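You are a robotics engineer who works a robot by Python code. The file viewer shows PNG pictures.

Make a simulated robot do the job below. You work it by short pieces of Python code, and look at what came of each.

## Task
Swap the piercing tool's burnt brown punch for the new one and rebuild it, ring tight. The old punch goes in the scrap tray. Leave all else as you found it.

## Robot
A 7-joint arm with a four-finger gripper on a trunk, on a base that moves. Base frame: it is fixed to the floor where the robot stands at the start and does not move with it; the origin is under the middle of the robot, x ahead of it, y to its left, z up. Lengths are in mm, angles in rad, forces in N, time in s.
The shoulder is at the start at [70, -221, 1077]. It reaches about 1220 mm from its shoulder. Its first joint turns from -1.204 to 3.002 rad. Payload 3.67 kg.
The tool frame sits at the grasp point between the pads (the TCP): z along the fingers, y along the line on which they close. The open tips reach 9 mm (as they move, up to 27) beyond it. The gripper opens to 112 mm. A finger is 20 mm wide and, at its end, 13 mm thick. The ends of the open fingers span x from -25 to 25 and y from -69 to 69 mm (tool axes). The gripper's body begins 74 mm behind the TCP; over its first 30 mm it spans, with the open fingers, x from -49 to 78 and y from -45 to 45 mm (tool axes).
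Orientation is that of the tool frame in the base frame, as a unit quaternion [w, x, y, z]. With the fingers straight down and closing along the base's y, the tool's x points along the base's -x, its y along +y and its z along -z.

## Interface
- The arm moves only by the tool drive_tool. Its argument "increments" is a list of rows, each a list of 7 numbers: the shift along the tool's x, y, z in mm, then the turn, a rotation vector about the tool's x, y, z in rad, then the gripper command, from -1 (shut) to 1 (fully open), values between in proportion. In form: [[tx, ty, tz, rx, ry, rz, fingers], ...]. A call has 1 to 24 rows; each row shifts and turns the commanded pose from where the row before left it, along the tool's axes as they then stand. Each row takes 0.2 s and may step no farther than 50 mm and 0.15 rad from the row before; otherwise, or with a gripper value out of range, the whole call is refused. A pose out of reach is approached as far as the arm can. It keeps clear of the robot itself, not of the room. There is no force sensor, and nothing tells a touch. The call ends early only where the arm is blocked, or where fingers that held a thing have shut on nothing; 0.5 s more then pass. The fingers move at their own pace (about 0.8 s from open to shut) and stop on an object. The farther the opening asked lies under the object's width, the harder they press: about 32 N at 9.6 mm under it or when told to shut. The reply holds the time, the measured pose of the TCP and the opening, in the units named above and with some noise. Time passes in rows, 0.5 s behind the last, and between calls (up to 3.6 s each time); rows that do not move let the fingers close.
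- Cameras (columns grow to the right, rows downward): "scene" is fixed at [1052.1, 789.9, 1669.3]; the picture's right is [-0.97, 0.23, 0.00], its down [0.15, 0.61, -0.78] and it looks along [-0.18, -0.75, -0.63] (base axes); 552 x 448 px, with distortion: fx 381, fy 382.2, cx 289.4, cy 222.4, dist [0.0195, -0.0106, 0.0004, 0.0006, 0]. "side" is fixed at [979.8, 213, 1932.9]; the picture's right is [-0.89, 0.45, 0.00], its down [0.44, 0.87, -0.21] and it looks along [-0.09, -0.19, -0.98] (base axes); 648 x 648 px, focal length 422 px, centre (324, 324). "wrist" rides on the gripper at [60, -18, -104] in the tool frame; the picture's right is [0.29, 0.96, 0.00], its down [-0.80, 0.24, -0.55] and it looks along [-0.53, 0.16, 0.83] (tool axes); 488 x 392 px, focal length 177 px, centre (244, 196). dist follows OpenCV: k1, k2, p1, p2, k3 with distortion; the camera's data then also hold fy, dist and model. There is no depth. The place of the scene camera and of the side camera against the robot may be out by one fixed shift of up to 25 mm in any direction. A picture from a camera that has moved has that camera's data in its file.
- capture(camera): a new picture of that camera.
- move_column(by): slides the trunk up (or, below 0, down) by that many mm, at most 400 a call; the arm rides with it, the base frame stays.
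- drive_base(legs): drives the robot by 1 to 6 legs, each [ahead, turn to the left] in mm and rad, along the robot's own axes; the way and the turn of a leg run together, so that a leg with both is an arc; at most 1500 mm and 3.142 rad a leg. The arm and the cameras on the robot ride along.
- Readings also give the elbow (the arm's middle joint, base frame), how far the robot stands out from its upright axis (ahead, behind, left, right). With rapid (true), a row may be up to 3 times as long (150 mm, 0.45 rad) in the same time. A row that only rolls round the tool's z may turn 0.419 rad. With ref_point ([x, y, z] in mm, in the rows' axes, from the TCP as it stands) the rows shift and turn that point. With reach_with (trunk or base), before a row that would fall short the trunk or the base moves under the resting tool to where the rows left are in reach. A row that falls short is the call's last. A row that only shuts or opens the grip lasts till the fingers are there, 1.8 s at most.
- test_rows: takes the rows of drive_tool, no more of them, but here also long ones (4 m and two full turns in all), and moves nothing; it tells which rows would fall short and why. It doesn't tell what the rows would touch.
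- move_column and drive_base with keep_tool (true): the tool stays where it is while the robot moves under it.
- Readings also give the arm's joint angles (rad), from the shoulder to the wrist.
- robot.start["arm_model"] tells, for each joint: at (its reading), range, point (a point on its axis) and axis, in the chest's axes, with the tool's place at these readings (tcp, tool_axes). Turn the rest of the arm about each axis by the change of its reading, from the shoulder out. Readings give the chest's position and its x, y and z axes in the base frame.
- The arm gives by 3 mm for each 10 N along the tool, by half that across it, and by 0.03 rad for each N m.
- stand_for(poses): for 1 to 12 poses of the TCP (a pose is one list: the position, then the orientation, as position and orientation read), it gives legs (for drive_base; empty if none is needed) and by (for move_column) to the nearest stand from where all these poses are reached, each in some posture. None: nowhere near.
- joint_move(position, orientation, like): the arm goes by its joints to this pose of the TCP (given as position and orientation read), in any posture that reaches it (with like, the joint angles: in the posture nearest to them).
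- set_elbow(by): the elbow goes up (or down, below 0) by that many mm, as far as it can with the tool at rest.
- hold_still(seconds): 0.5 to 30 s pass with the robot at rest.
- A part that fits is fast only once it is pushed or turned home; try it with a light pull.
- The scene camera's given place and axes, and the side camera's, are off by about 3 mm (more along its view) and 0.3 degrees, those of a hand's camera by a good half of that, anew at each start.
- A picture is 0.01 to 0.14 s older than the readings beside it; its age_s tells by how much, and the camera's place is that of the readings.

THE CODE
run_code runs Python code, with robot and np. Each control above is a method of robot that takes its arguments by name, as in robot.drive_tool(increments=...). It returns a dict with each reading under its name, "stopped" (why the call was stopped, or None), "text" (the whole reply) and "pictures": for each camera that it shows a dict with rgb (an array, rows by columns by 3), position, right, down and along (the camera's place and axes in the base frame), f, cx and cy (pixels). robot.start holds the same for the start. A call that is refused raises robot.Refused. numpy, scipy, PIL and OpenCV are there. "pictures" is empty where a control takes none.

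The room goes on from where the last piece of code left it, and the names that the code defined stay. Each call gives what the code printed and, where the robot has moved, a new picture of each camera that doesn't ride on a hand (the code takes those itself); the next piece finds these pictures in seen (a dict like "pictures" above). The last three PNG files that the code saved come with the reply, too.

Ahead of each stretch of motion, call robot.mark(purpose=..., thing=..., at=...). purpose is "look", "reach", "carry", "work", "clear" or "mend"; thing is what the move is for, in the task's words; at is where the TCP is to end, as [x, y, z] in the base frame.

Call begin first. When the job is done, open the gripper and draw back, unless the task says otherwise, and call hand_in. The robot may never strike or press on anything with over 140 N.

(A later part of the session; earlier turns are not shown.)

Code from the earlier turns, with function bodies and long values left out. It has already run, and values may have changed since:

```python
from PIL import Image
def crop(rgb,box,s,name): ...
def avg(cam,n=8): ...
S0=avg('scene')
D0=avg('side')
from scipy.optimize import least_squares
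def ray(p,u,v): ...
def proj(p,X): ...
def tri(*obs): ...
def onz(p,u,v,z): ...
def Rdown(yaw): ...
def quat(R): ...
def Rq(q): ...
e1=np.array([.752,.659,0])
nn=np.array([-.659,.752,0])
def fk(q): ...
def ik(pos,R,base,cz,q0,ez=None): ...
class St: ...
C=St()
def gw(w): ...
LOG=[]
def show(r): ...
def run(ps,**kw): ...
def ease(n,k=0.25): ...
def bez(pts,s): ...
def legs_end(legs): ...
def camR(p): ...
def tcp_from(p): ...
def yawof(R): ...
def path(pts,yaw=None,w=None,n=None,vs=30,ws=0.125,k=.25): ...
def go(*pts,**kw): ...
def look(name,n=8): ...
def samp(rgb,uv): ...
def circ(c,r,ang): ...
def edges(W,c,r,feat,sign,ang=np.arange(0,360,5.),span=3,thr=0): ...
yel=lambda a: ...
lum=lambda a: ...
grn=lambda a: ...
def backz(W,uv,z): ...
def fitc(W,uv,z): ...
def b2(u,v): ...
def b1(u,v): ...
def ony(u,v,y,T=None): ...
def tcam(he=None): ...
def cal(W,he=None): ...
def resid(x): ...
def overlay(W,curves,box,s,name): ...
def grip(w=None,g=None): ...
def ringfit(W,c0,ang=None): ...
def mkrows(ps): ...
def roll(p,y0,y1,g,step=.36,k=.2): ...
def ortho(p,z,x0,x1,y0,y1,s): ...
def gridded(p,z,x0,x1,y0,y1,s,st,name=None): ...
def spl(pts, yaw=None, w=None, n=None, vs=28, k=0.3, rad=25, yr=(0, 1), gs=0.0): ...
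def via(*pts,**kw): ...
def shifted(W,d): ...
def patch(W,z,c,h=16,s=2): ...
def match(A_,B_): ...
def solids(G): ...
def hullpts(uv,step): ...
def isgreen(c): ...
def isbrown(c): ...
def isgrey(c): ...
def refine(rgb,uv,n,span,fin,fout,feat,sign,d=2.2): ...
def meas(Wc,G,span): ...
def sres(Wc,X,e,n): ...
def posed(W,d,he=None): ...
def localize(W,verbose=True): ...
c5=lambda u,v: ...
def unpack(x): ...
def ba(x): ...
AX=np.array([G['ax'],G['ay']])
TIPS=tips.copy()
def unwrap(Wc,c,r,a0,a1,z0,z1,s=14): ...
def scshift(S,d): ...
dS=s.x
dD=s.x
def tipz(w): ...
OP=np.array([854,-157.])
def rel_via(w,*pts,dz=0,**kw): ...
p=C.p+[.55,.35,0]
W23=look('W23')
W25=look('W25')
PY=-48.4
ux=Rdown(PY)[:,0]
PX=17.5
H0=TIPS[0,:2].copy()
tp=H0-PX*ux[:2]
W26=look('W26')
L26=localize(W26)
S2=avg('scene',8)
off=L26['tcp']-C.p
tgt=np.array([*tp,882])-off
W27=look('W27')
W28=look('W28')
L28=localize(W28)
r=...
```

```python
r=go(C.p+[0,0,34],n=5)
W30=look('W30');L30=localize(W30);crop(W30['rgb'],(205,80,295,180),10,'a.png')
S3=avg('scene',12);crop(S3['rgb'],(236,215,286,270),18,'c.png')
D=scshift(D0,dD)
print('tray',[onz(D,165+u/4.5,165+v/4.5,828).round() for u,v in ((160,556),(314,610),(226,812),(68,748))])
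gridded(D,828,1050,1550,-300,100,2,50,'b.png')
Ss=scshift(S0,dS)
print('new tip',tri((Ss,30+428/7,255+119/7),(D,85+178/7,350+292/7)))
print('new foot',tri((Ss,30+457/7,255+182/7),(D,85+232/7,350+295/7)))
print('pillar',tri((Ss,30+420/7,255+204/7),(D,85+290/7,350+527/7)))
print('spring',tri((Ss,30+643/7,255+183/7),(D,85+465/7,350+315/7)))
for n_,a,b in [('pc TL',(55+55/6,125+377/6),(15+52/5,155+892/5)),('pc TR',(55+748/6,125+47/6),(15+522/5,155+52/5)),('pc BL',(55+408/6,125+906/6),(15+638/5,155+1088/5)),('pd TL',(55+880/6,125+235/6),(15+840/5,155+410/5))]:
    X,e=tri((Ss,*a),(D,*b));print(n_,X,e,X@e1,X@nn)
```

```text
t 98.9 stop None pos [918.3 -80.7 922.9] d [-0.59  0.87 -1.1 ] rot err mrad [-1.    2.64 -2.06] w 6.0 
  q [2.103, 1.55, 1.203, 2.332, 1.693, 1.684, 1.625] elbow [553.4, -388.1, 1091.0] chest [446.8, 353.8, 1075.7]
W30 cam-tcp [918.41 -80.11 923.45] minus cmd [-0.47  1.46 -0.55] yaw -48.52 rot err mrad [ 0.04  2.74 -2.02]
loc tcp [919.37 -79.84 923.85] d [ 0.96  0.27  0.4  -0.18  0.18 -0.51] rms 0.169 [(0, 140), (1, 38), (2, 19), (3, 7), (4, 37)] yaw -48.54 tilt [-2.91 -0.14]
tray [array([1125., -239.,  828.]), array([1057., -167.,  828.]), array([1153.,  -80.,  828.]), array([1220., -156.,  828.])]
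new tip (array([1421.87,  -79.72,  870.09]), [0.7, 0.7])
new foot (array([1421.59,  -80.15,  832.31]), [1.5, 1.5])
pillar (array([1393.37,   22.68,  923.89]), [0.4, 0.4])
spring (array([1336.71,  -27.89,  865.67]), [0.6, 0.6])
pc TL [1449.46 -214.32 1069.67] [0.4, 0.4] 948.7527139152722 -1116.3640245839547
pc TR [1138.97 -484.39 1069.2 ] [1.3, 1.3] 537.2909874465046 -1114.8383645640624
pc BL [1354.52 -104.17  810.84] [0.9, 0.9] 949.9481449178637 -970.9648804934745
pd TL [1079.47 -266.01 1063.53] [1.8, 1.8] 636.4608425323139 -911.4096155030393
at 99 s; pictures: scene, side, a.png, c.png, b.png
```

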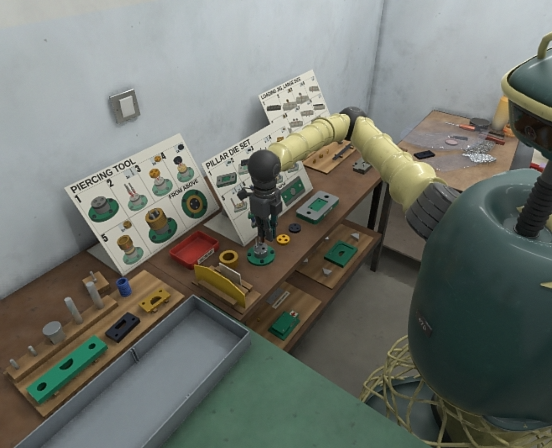

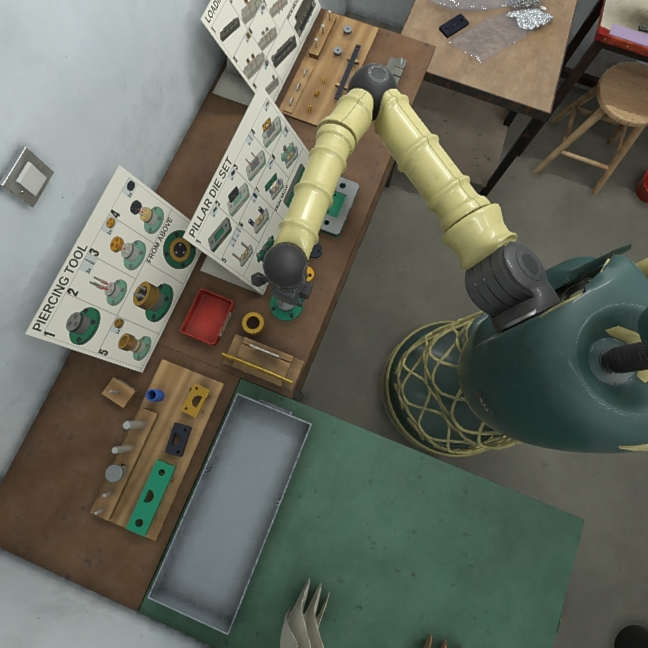

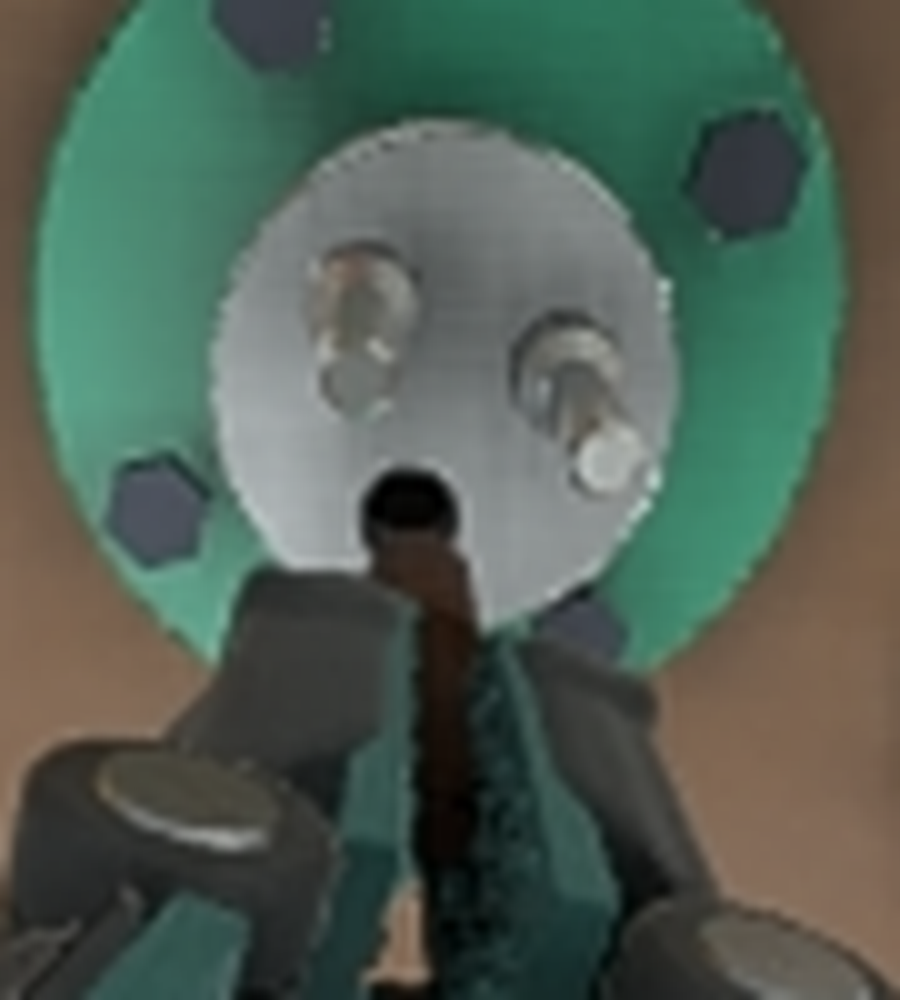

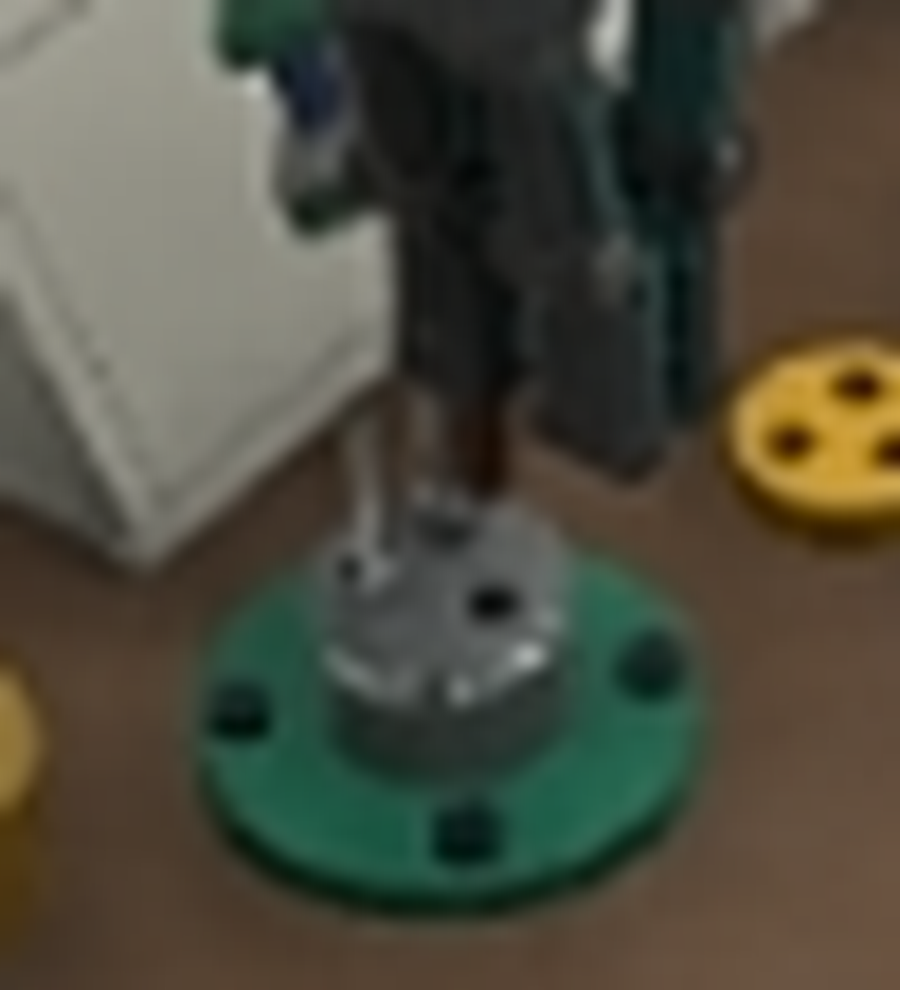

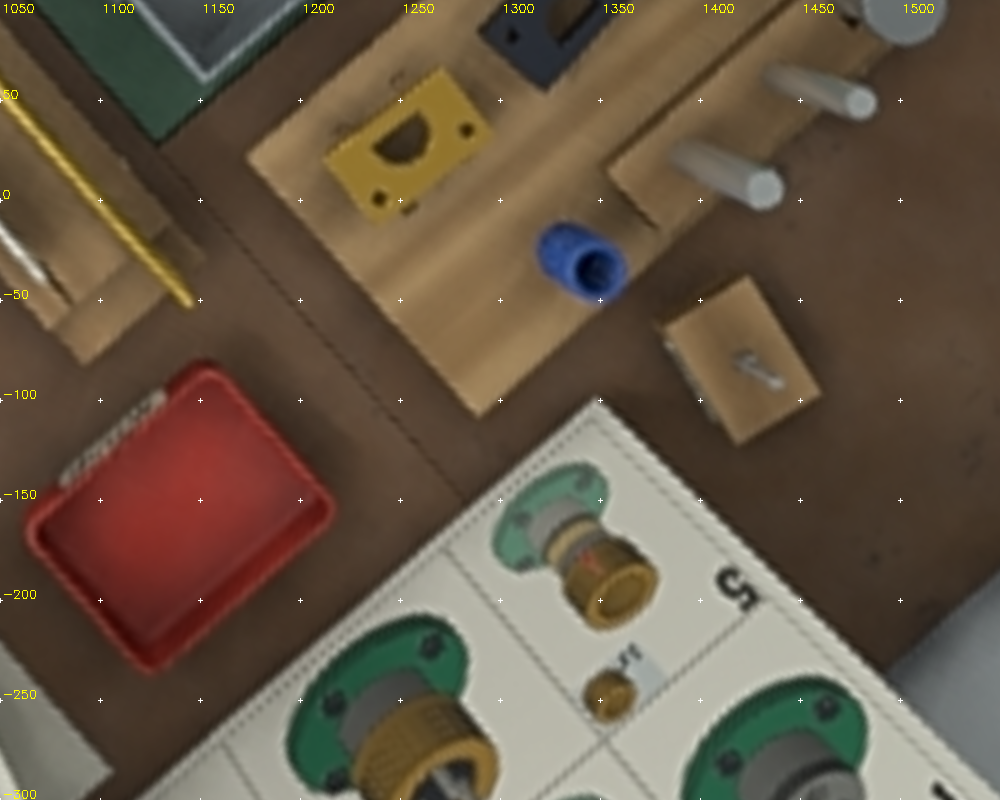

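```python
TP=np.array([1143,-155.])-PX*ux[:2]
robot.mark(purpose='carry',thing='burnt brown punch',at=[*map(float,TP),864])
r=via([*C.p[:2],960],[*TP,960],[*TP,864],vs=20,rad=24,k=.35)
W31=look('W31');crop(W31['rgb'],(0,0,488,392),2,'a.png')
```

```text
t 102.8 stop None pos [1130.2 -141.3  862.6] d [-1.18  0.61 -1.4 ] rot err mrad [-1.    2.64 -2.06] w 6.0 
  q [1.904, 1.244, 1.18, 1.813, 1.656, 1.477, 1.381] elbow [699.0, -349.1, 1127.0] chest [446.7, 353.7, 1075.8]
W31 cam-tcp [1131.31 -141.51  862.75] minus cmd [-0.07  0.4  -1.25] yaw -48.54 rot err mrad [-0.21  1.   -2.48]
at 103 s; pictures: scene, side, a.png
```

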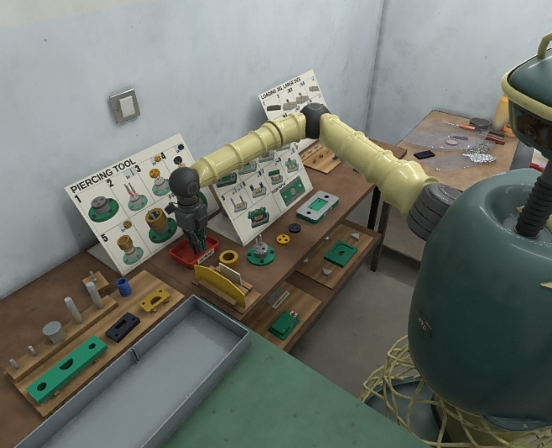

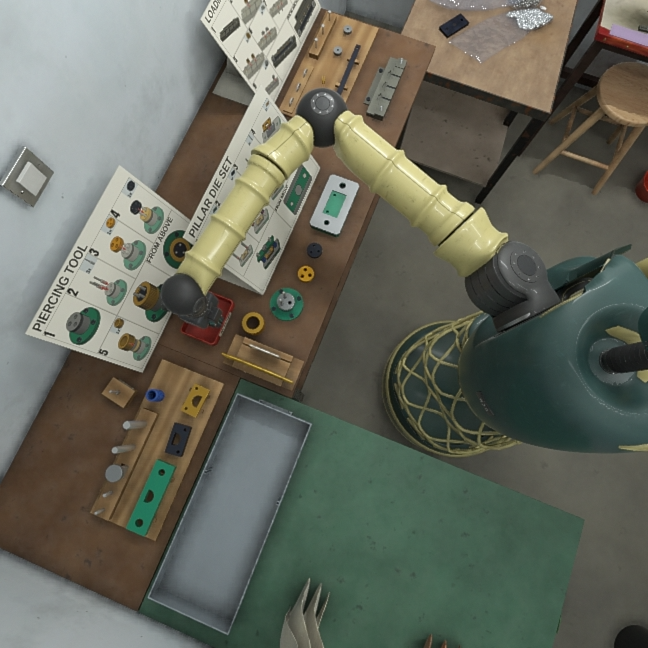

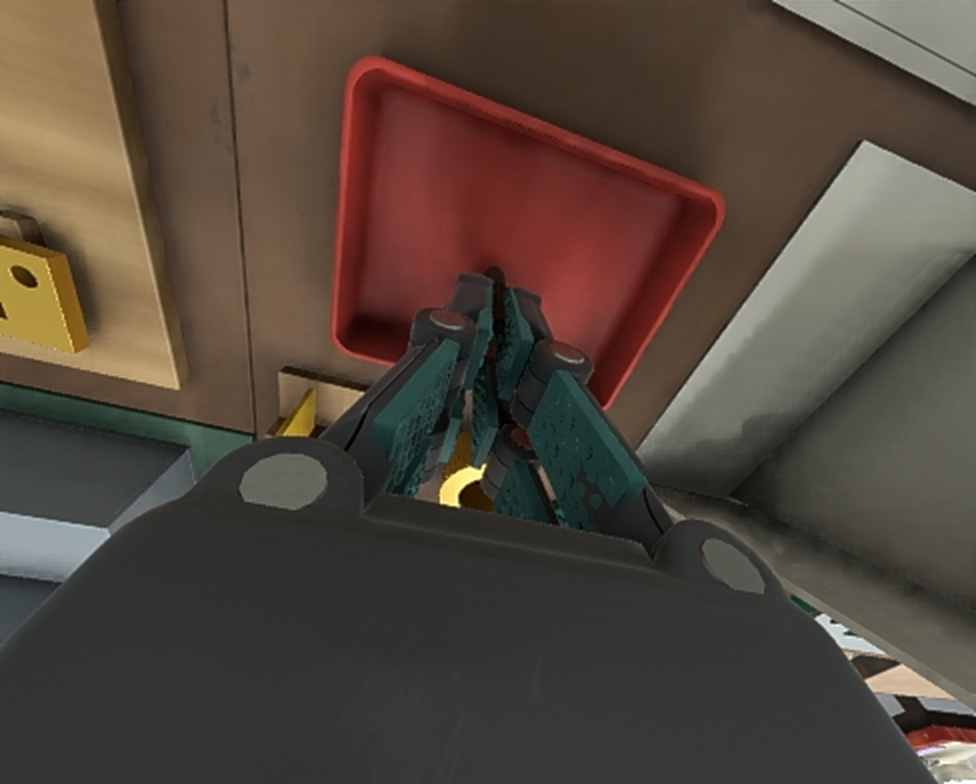

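```python
NP=np.array([1422,-80.]);np_t=NP-PX*ux[:2]
robot.mark(purpose='reach',thing='new punch',at=[*map(float,np_t),874])
mid=np_t-95*e1[:2]+20*nn[:2]
r=rel_via(24,[*TP,945],[*mid,945],vs=24,rad=35)
W32=look('W32');crop(W32['rgb'],(0,0,488,392),2,'a.png')
r=via([*np_t,942],[*np_t,920],vs=20,rad=30)
W33=look('W33');crop(W33['rgb'],(0,0,488,392),2,'b.png')
def near(W,X,h=20,s=12):
    u,v=np.round(proj(W,X)[0]).astype(int);box=(u-h,v-h,u+h,v+h);print(box)
    return np.array(Image.fromarray(W['rgb']).crop(box).resize((2*h*s,2*h*s),Image.BICUBIC))
Image.fromarray(np.hstack([near(cal(W),[*NP,850],25,12) for W in (W32,W33)])).save('c.png')
```

```text
t 106.1 stop None pos [1325.3 -114.9  944.6] d [-0.46 -0.42 -0.4 ] rot err mrad [-0.18  4.47 -2.06] w 23.7 
  q [1.864, 0.86, 1.255, 1.253, 1.782, 1.548, 1.196] elbow [861.0, -244.5, 1170.0] chest [446.7, 353.9, 1075.9]
W32 cam-tcp [1325.3  -112.52  944.98] minus cmd [-0.47  1.96 -0.02] yaw -48.47 rot err mrad [ 1.28  4.57 -1.18]
t 107.9 stop None pos [1409.5  -66.   919.1] d [-0.88  0.91 -0.9 ] rot err mrad [-0.18  4.47 -0.24] w 23.7 
  q [1.782, 0.648, 1.258, 0.96, 1.815, 1.522, 1.117] elbow [937.4, -159.9, 1161.1] chest [446.9, 353.9, 1075.9]
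W33 cam-tcp [1411.55  -65.9   918.18] minus cmd [ 1.17  1.02 -1.82] yaw -48.46 rot err mrad [ 0.64  3.   -1.06]
(np.int64(130), np.int64(48), np.int64(180), np.int64(98))
(np.int64(223), np.int64(111), np.int64(273), np.int64(161))
at 108 s; pictures: scene, side, a.png, b.png, c.png
```

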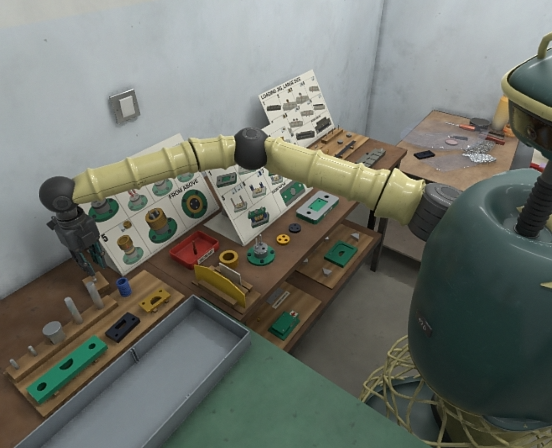

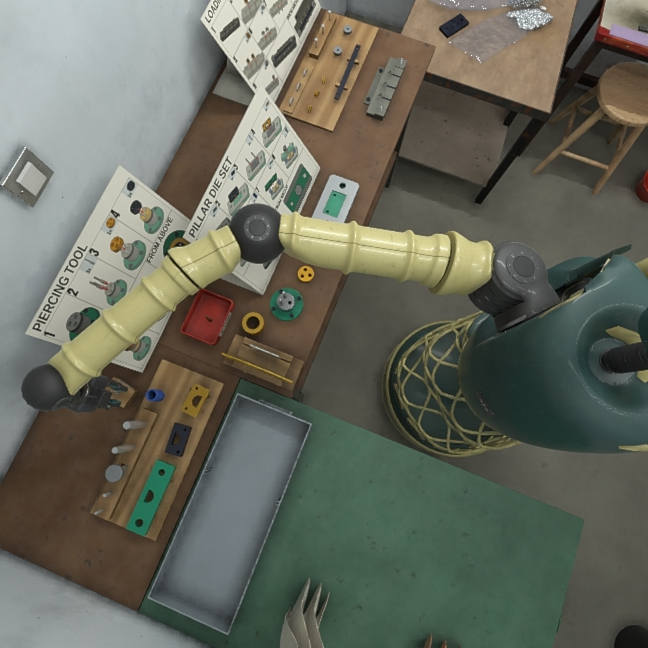

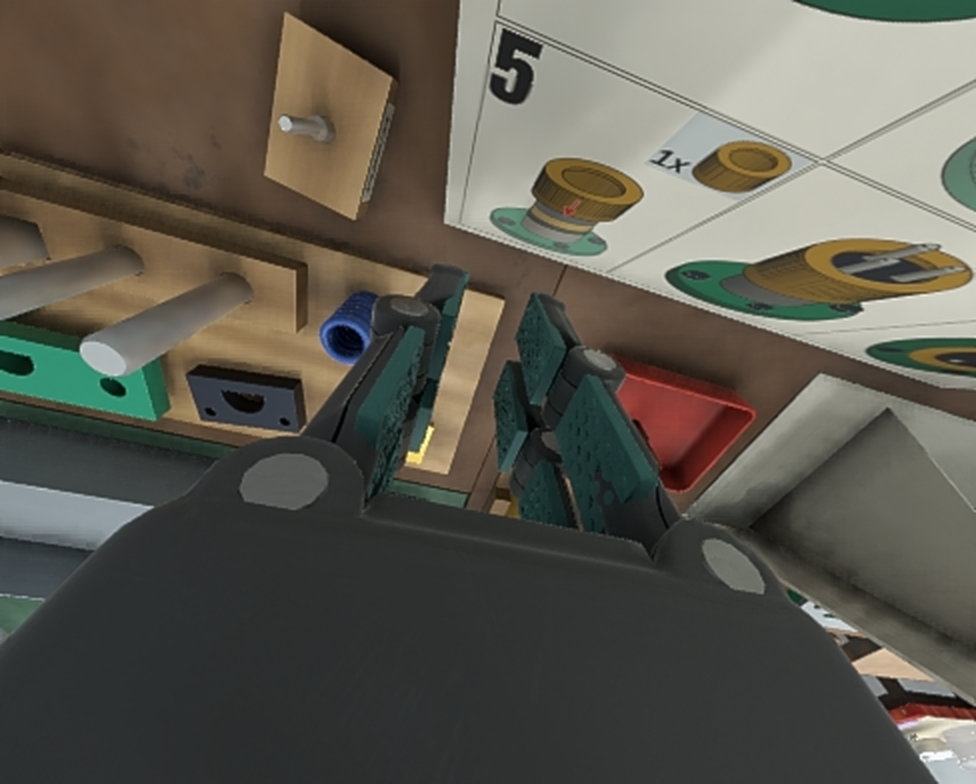

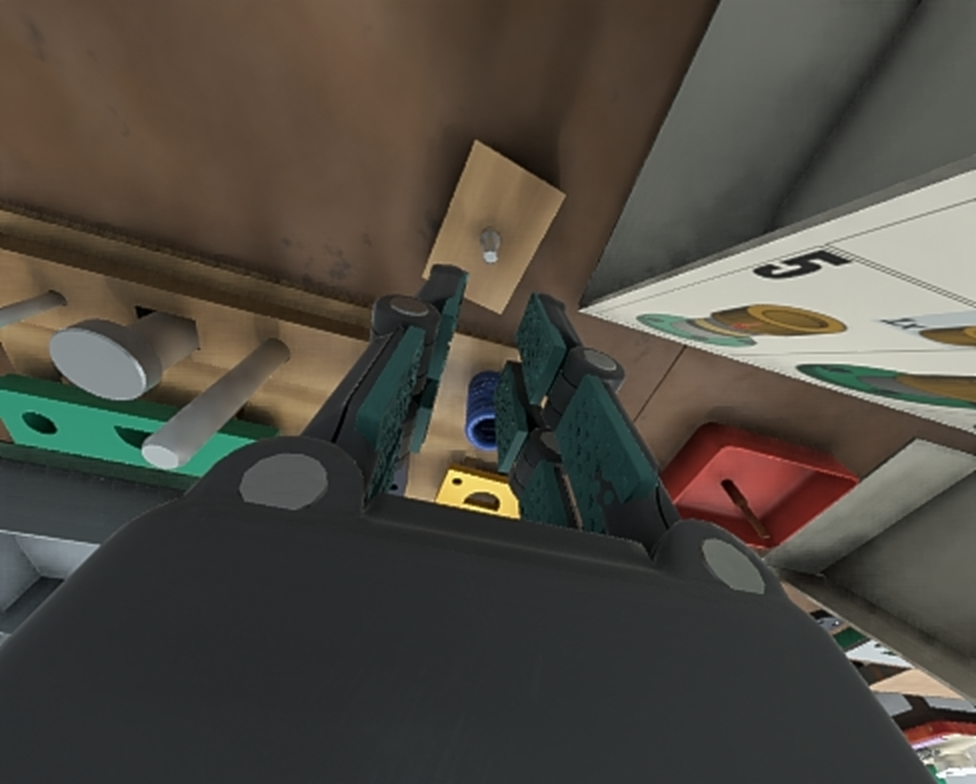

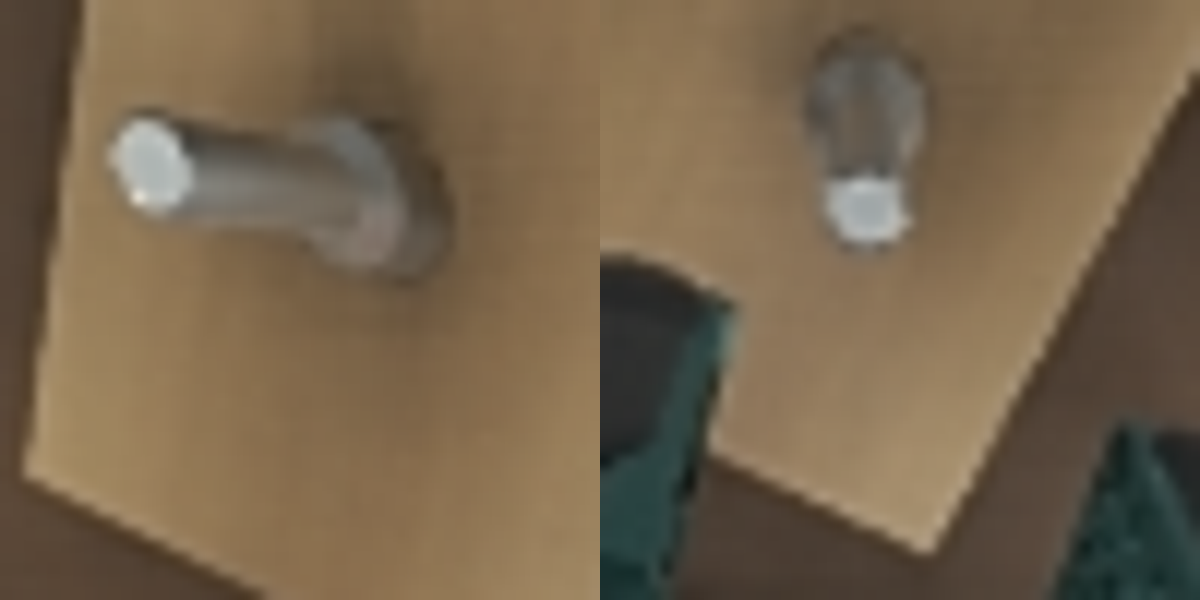

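```python
def fused(W,k):
    p,R,r=LOG[k];t=(W['tcp']+np.array(r['position'])+2*(p+[-.2,1.0,-.7]))/4
    return posed(W,np.r_[t-W['tcp'],0,0,0])
F32,F33=fused(W32,-2),fused(W33,-1)
tipN,e=tri((F32,130+153/12,48+164/12),(F33,223+266/12,111+210/12));print(tipN,e)
print('collar',tri((F32,130+350/12,48+192/12),(F33,223+265/12,111+112/12)))
print('hole',tri((F32,130+392/12,48+203/12),(F33,223+264/12,111+97/12)))
for a,b in [((285,13),(476,141)),((391,76),(565,195)),((355,219),(2*(223+332/12),2*(111+557/12)))]: print(tri((F32,a[0]/2,a[1]/2),(F33,b[0]/2,b[1]/2)))
# where the old punch sat in the hand
inh=L28['R'].T@(np.array([*H0,878.3])-L28['tcp']);print('old tip in hand',inh)
e=edges(L30,[*H0,839],5.2,lum,1,ang=PY+np.arange(-115,100,6.),span=2);print('hole',fitc(L30,e,839))
e=edges(L30,[*AX,839],23,grn,1,ang=PY+np.arange(-130,130,4.),span=2);print('body',fitc(L30,e,839))
crop(W33['rgb'],(335,215,415,285),12,'a.png')
```

```text
[1429.89  -82.89  862.31] [0.0, 0.0]
collar (array([1429.9 ,  -83.1 ,  828.14]), [0.0, 0.0])
hole (array([1429.58,  -82.9 ,  819.31]), [0.1, 0.1])
(array([1468.91,  -99.29,  820.6 ]), [0.1, 0.1])
(array([1427.43, -125.45,  820.87]), [0.3, 0.3])
(array([1390.31,  -66.95,  821.39]), [0.4, 0.4])
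old tip in hand [17.62  0.41  3.47]
hole (array([929.78, -92.45,   5.09]), np.float64(0.04531551175245463))
body (array([ 938.31, -101.77,   23.38]), np.float64(0.21377076890044755))
at 108 s; pictures: a.png
```

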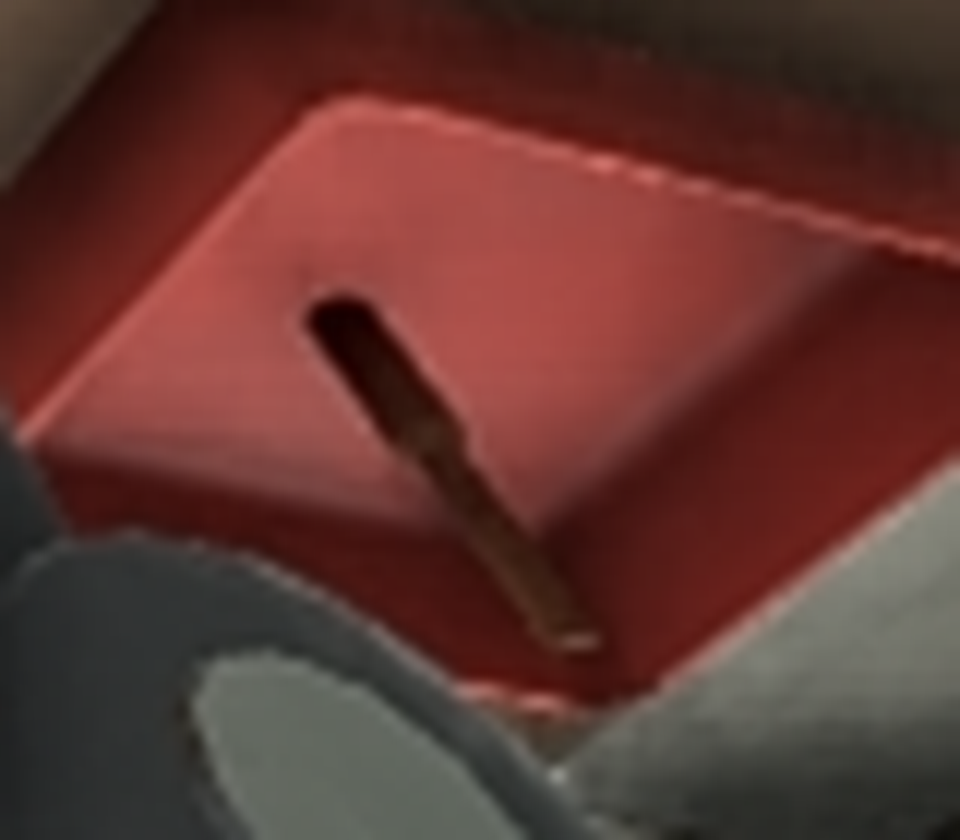

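```python
inh=np.array([17.6,.55,3.5])
tgt=tipN-F33['R']@inh;off=F33['tcp']-C.p;print(tgt,off)
robot.mark(purpose='reach',thing='new punch',at=[*map(float,tgt)])
c=tgt-off
r=via([*c[:2],903],c,n=7,rad=10)
W34=look('W34');crop(W34['rgb'],(180,65,310,195),8,'a.png')
F34=fused(W34,-1);print(proj(F34,tipN),proj(tcam(),inh))
def ptool(W):
    T=tcam();T['rgb']=W['rgb'];return T
A10=np.arange(0,360,15.)
def pm(p): return [circ(p,3,A10),circ(p+np.array([0,0,34]),5,A10),circ(p+np.array([0,0,41.3]),5,A10)]
overlay(ptool(W34),pm(inh),(222,122,272,172),18,'b.png')
```

```text
[1418.64  -69.36  865.85] [-0.03  0.98 -1.03]
t 109.8 stop None pos [1417.6  -70.4  864.8] d [-1.07 -0.06 -2.08] rot err mrad [-0.18  4.47 -2.06] w 23.7 
  q [1.724, 0.637, 1.246, 0.932, 1.812, 1.463, 1.098] elbow [946.5, -155.1, 1129.7] chest [446.8, 353.8, 1075.9]
W34 cam-tcp [1415.96  -69.57  864.62] minus cmd [-2.71  0.77 -2.27] yaw -48.53 rot err mrad [ 1.22  1.41 -2.3 ]
[[246.75 162.01]] [[248.  162.8]]
at 110 s; pictures: scene, side, a.png, b.png
```

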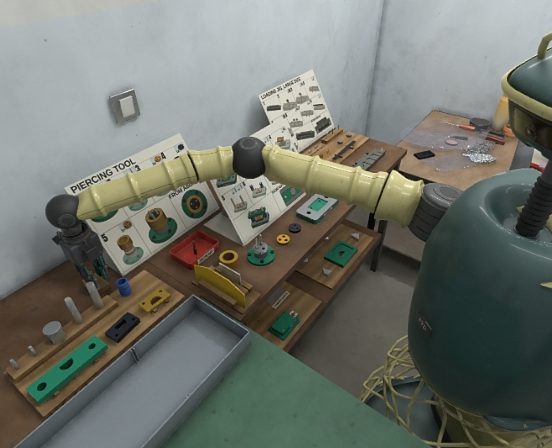

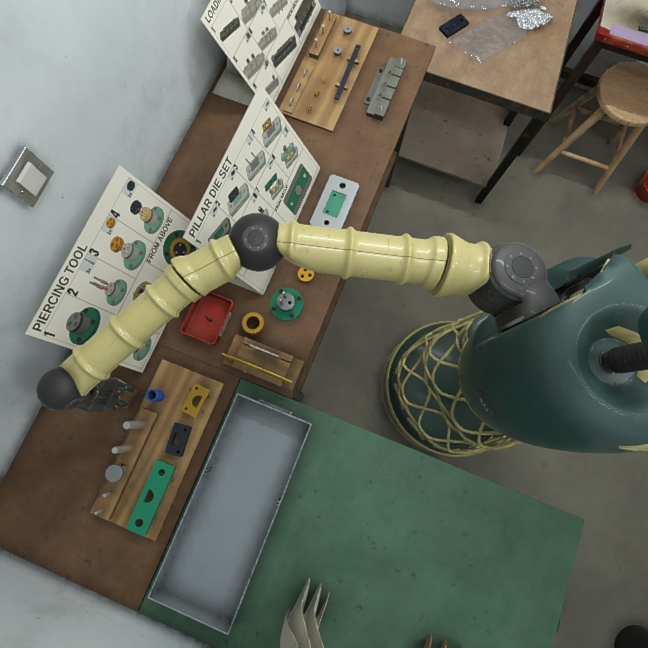

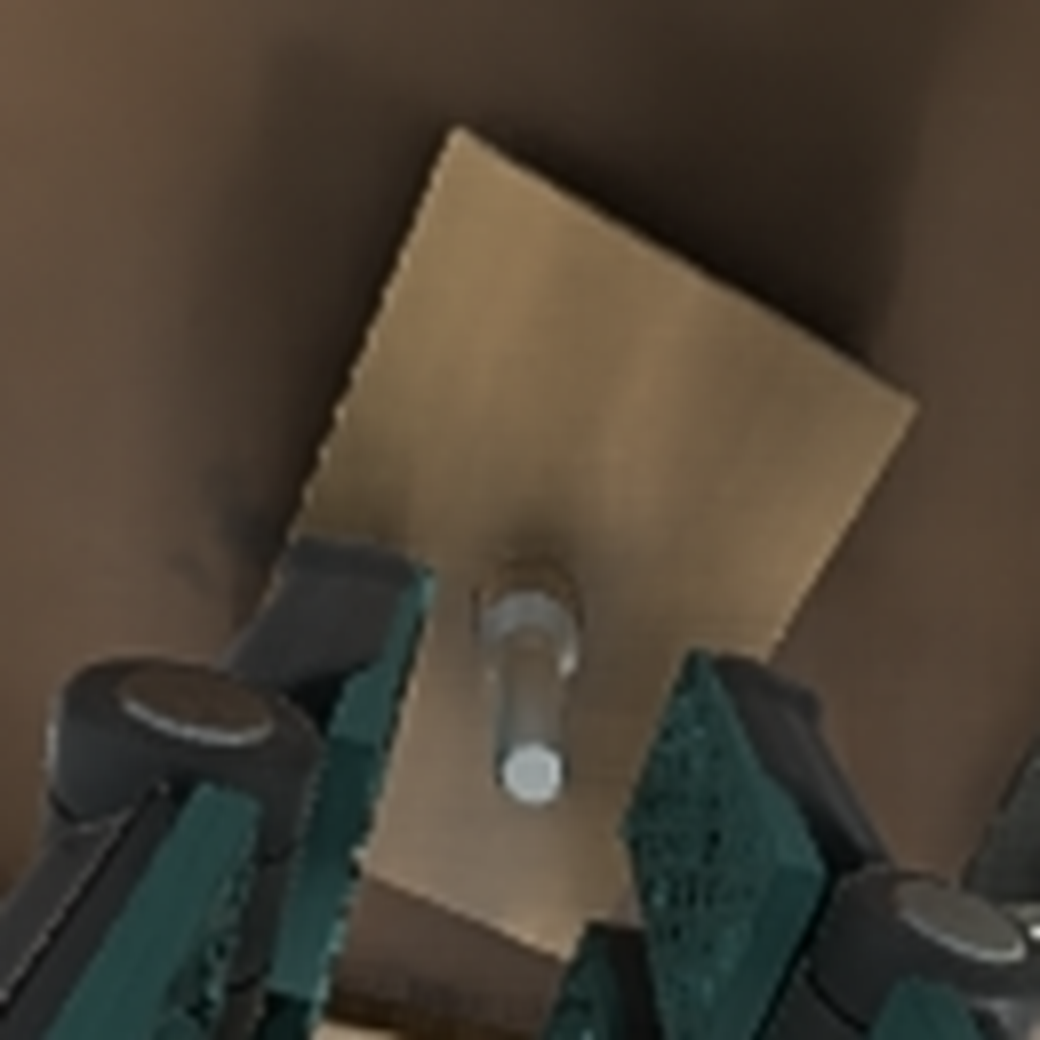

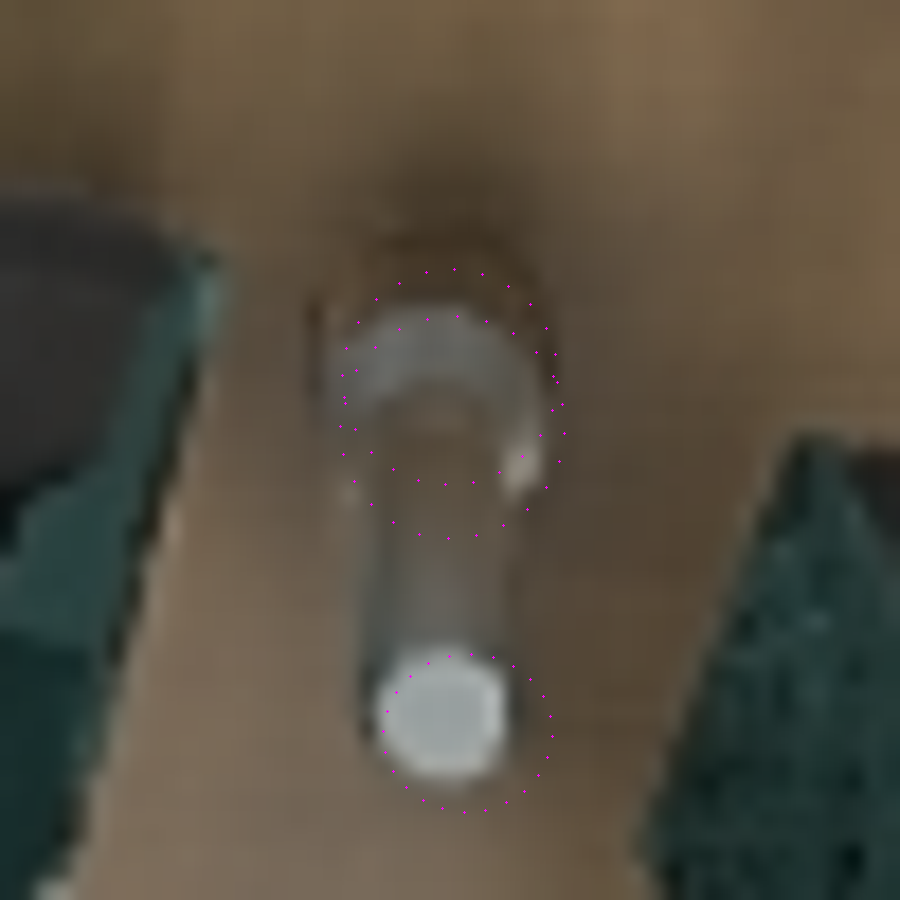

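```python
Xs=np.array([tipN,[1468.91,-99.29,820.6],[1427.43,-125.45,820.87]]);uvs=np.array([(222+441/18,122+714/18),(180+457/8,65+123/8),(180+920/8,65+403/8)])
s=least_squares(lambda d:(proj(posed(W34,np.r_[d,0,0,0]),Xs)-uvs).ravel(),np.zeros(3));P34=posed(W34,np.r_[s.x,0,0,0]);print(P34['tcp'],s.fun)
now=P34['R'].T@(tipN-P34['tcp']);print(now)
now=onz(tcam(),*uvs[0],np.clip(now[2],2,4));print(now)
d=P34['R']@np.array([0,now[1]-inh[1],0])
p=C.p+d
r=run([(p,C.R,C.g),(p,C.R,-1)])
W35=look('W35');crop(W35['rgb'],(180,65,310,195),8,'a.png')
if r['width']>4:
    robot.mark(purpose='carry',thing='new punch',at=[*map(float,tp),882])
    r=go(C.p+[0,0,32],n=6)
    W36=look('W36');crop(W36['rgb'],(205,80,295,180),10,'b.png')
```

```text
[1416.75  -69.35  863.99] [-0.01 -0.1  -0.42  0.59  0.47 -0.53]
[18.85 -0.87  1.65]
[18.65 -0.8   2.  ]
t 110.5 stop None pos [1419.8  -67.7  865.8] d [ 0.12  1.75 -1.08] rot err mrad [-0.18  4.47 -2.06] w 5.8 
  q [1.723, 0.63, 1.248, 0.92, 1.813, 1.464, 1.094] elbow [947.1, -150.2, 1134.7] chest [446.8, 353.7, 1075.9]
W35 cam-tcp [1418.23  -69.41  865.53] minus cmd [-1.45  0.04 -1.35] yaw -48.56 rot err mrad [ 2.58  2.77 -2.72]
t 112.0 stop None pos [1418.8  -71.   897.2] d [-0.88 -1.55 -1.68] rot err mrad [ 1.64  3.65 -2.06] w 5.8 
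  q [1.756, 0.63, 1.25, 0.916, 1.82, 1.499, 1.091] elbow [947.7, -150.5, 1148.7] chest [446.8, 353.8, 1075.9]
W36 cam-tcp [1420.2   -68.97  898.6 ] minus cmd [ 0.52  0.48 -0.29] yaw -48.56 rot err mrad [ 0.97  3.1  -2.86]
at 112 s; pictures: scene, side, a.png, b.png
```

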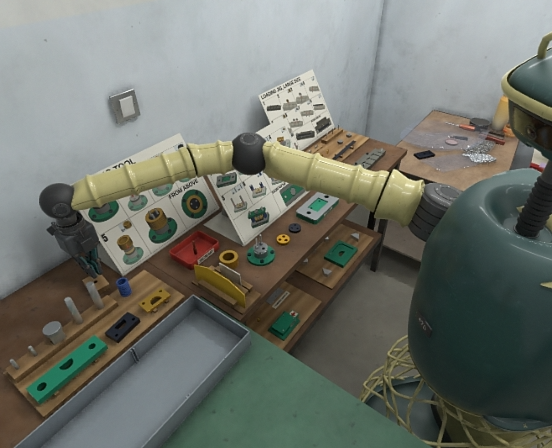

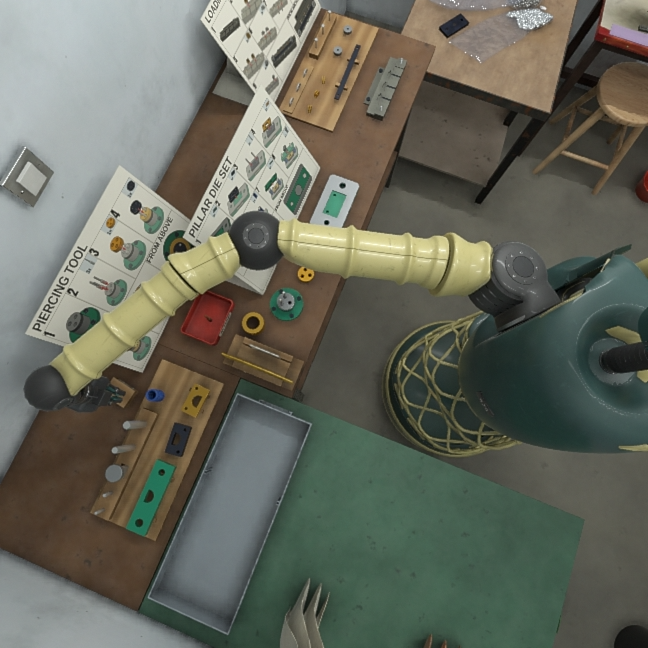

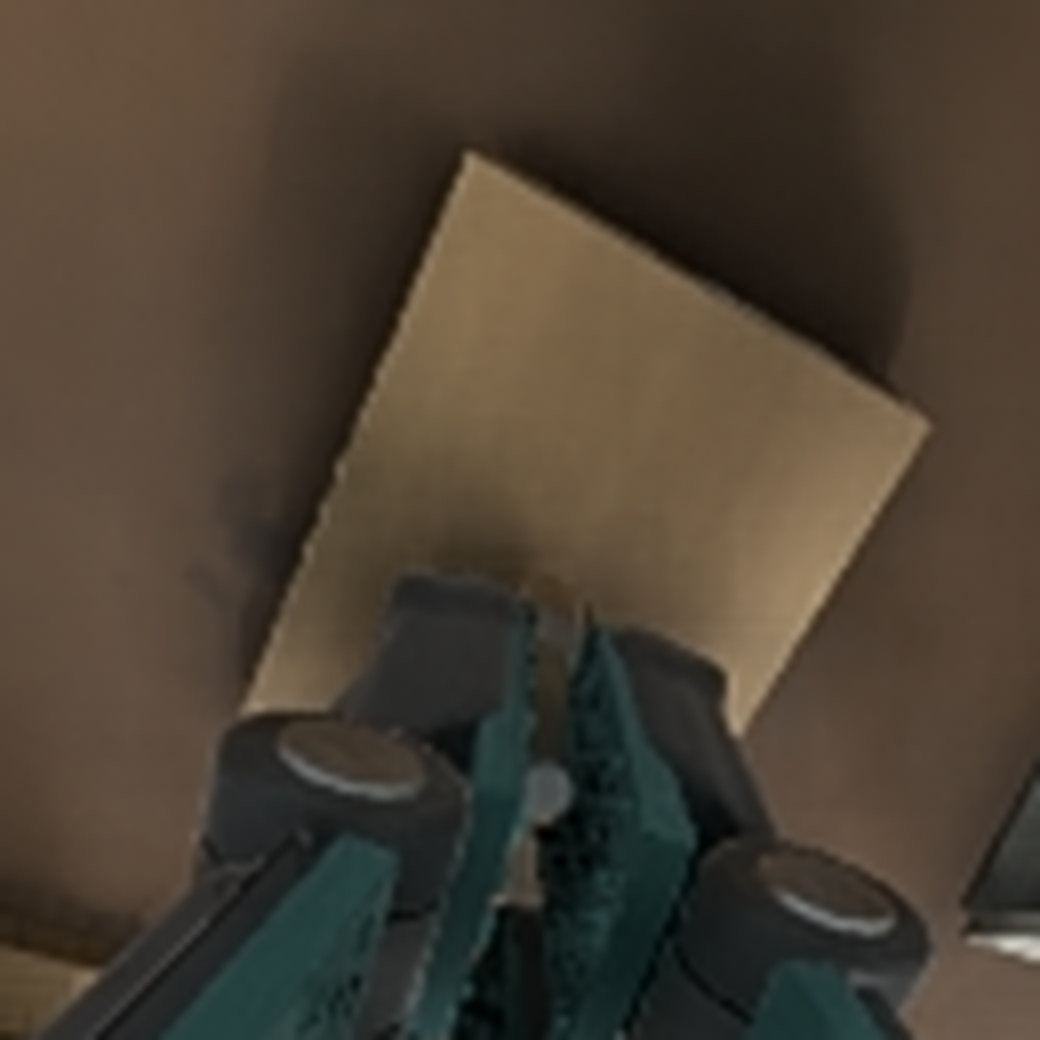

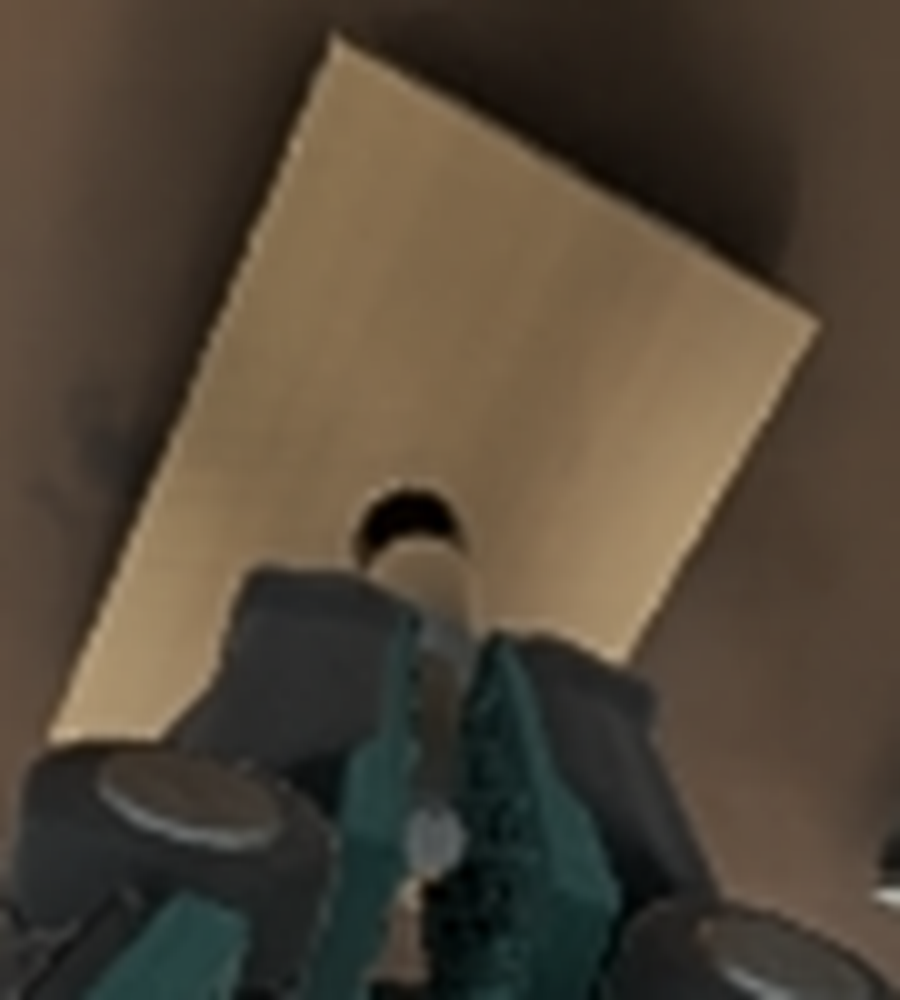

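```python
cH=W30['cmd'][0][:2]+0.6*ux[:2]+[-.3,.3]
r=via([*C.p[:2],962],[*cH,962],[*cH,908],vs=29,rad=22,k=.35)
W37=look('W37',12);L37=localize(W37)
def cr(W,box,s): return np.array(Image.fromarray(W['rgb']).crop(box).resize(((box[2]-box[0])*s,(box[3]-box[1])*s),Image.BICUBIC))
Image.fromarray(np.hstack([cr(W,(232,120,264,176),14) for W in (W30,W36,W37)])).save('a.png')
S4=avg('scene',12);crop(S4['rgb'],(236,215,286,270),18,'c.png')
```

```text
t 116.6 stop None pos [917.4 -81.8 905.6] d [-1.58 -0.08 -2.4 ] rot err mrad [-0.18  4.47 -2.06] w 5.8 
  q [2.063, 1.557, 1.201, 2.337, 1.663, 1.655, 1.62] elbow [552.3, -387.5, 1084.3] chest [446.7, 353.4, 1077.7]
W37 cam-tcp [918.53 -79.24 905.64] minus cmd [-0.46  2.47 -2.36] yaw -48.49 rot err mrad [ 1.85  3.42 -1.63]
loc tcp [918.17 -80.1  906.99] d [-0.35 -0.86  1.34 -0.09  0.25 -0.84] rms 0.153 [(0, 153), (1, 42), (2, 19), (4, 40)] yaw -48.54 tilt [-3.67  1.76]
at 117 s; pictures: scene, side, a.png, c.png
```

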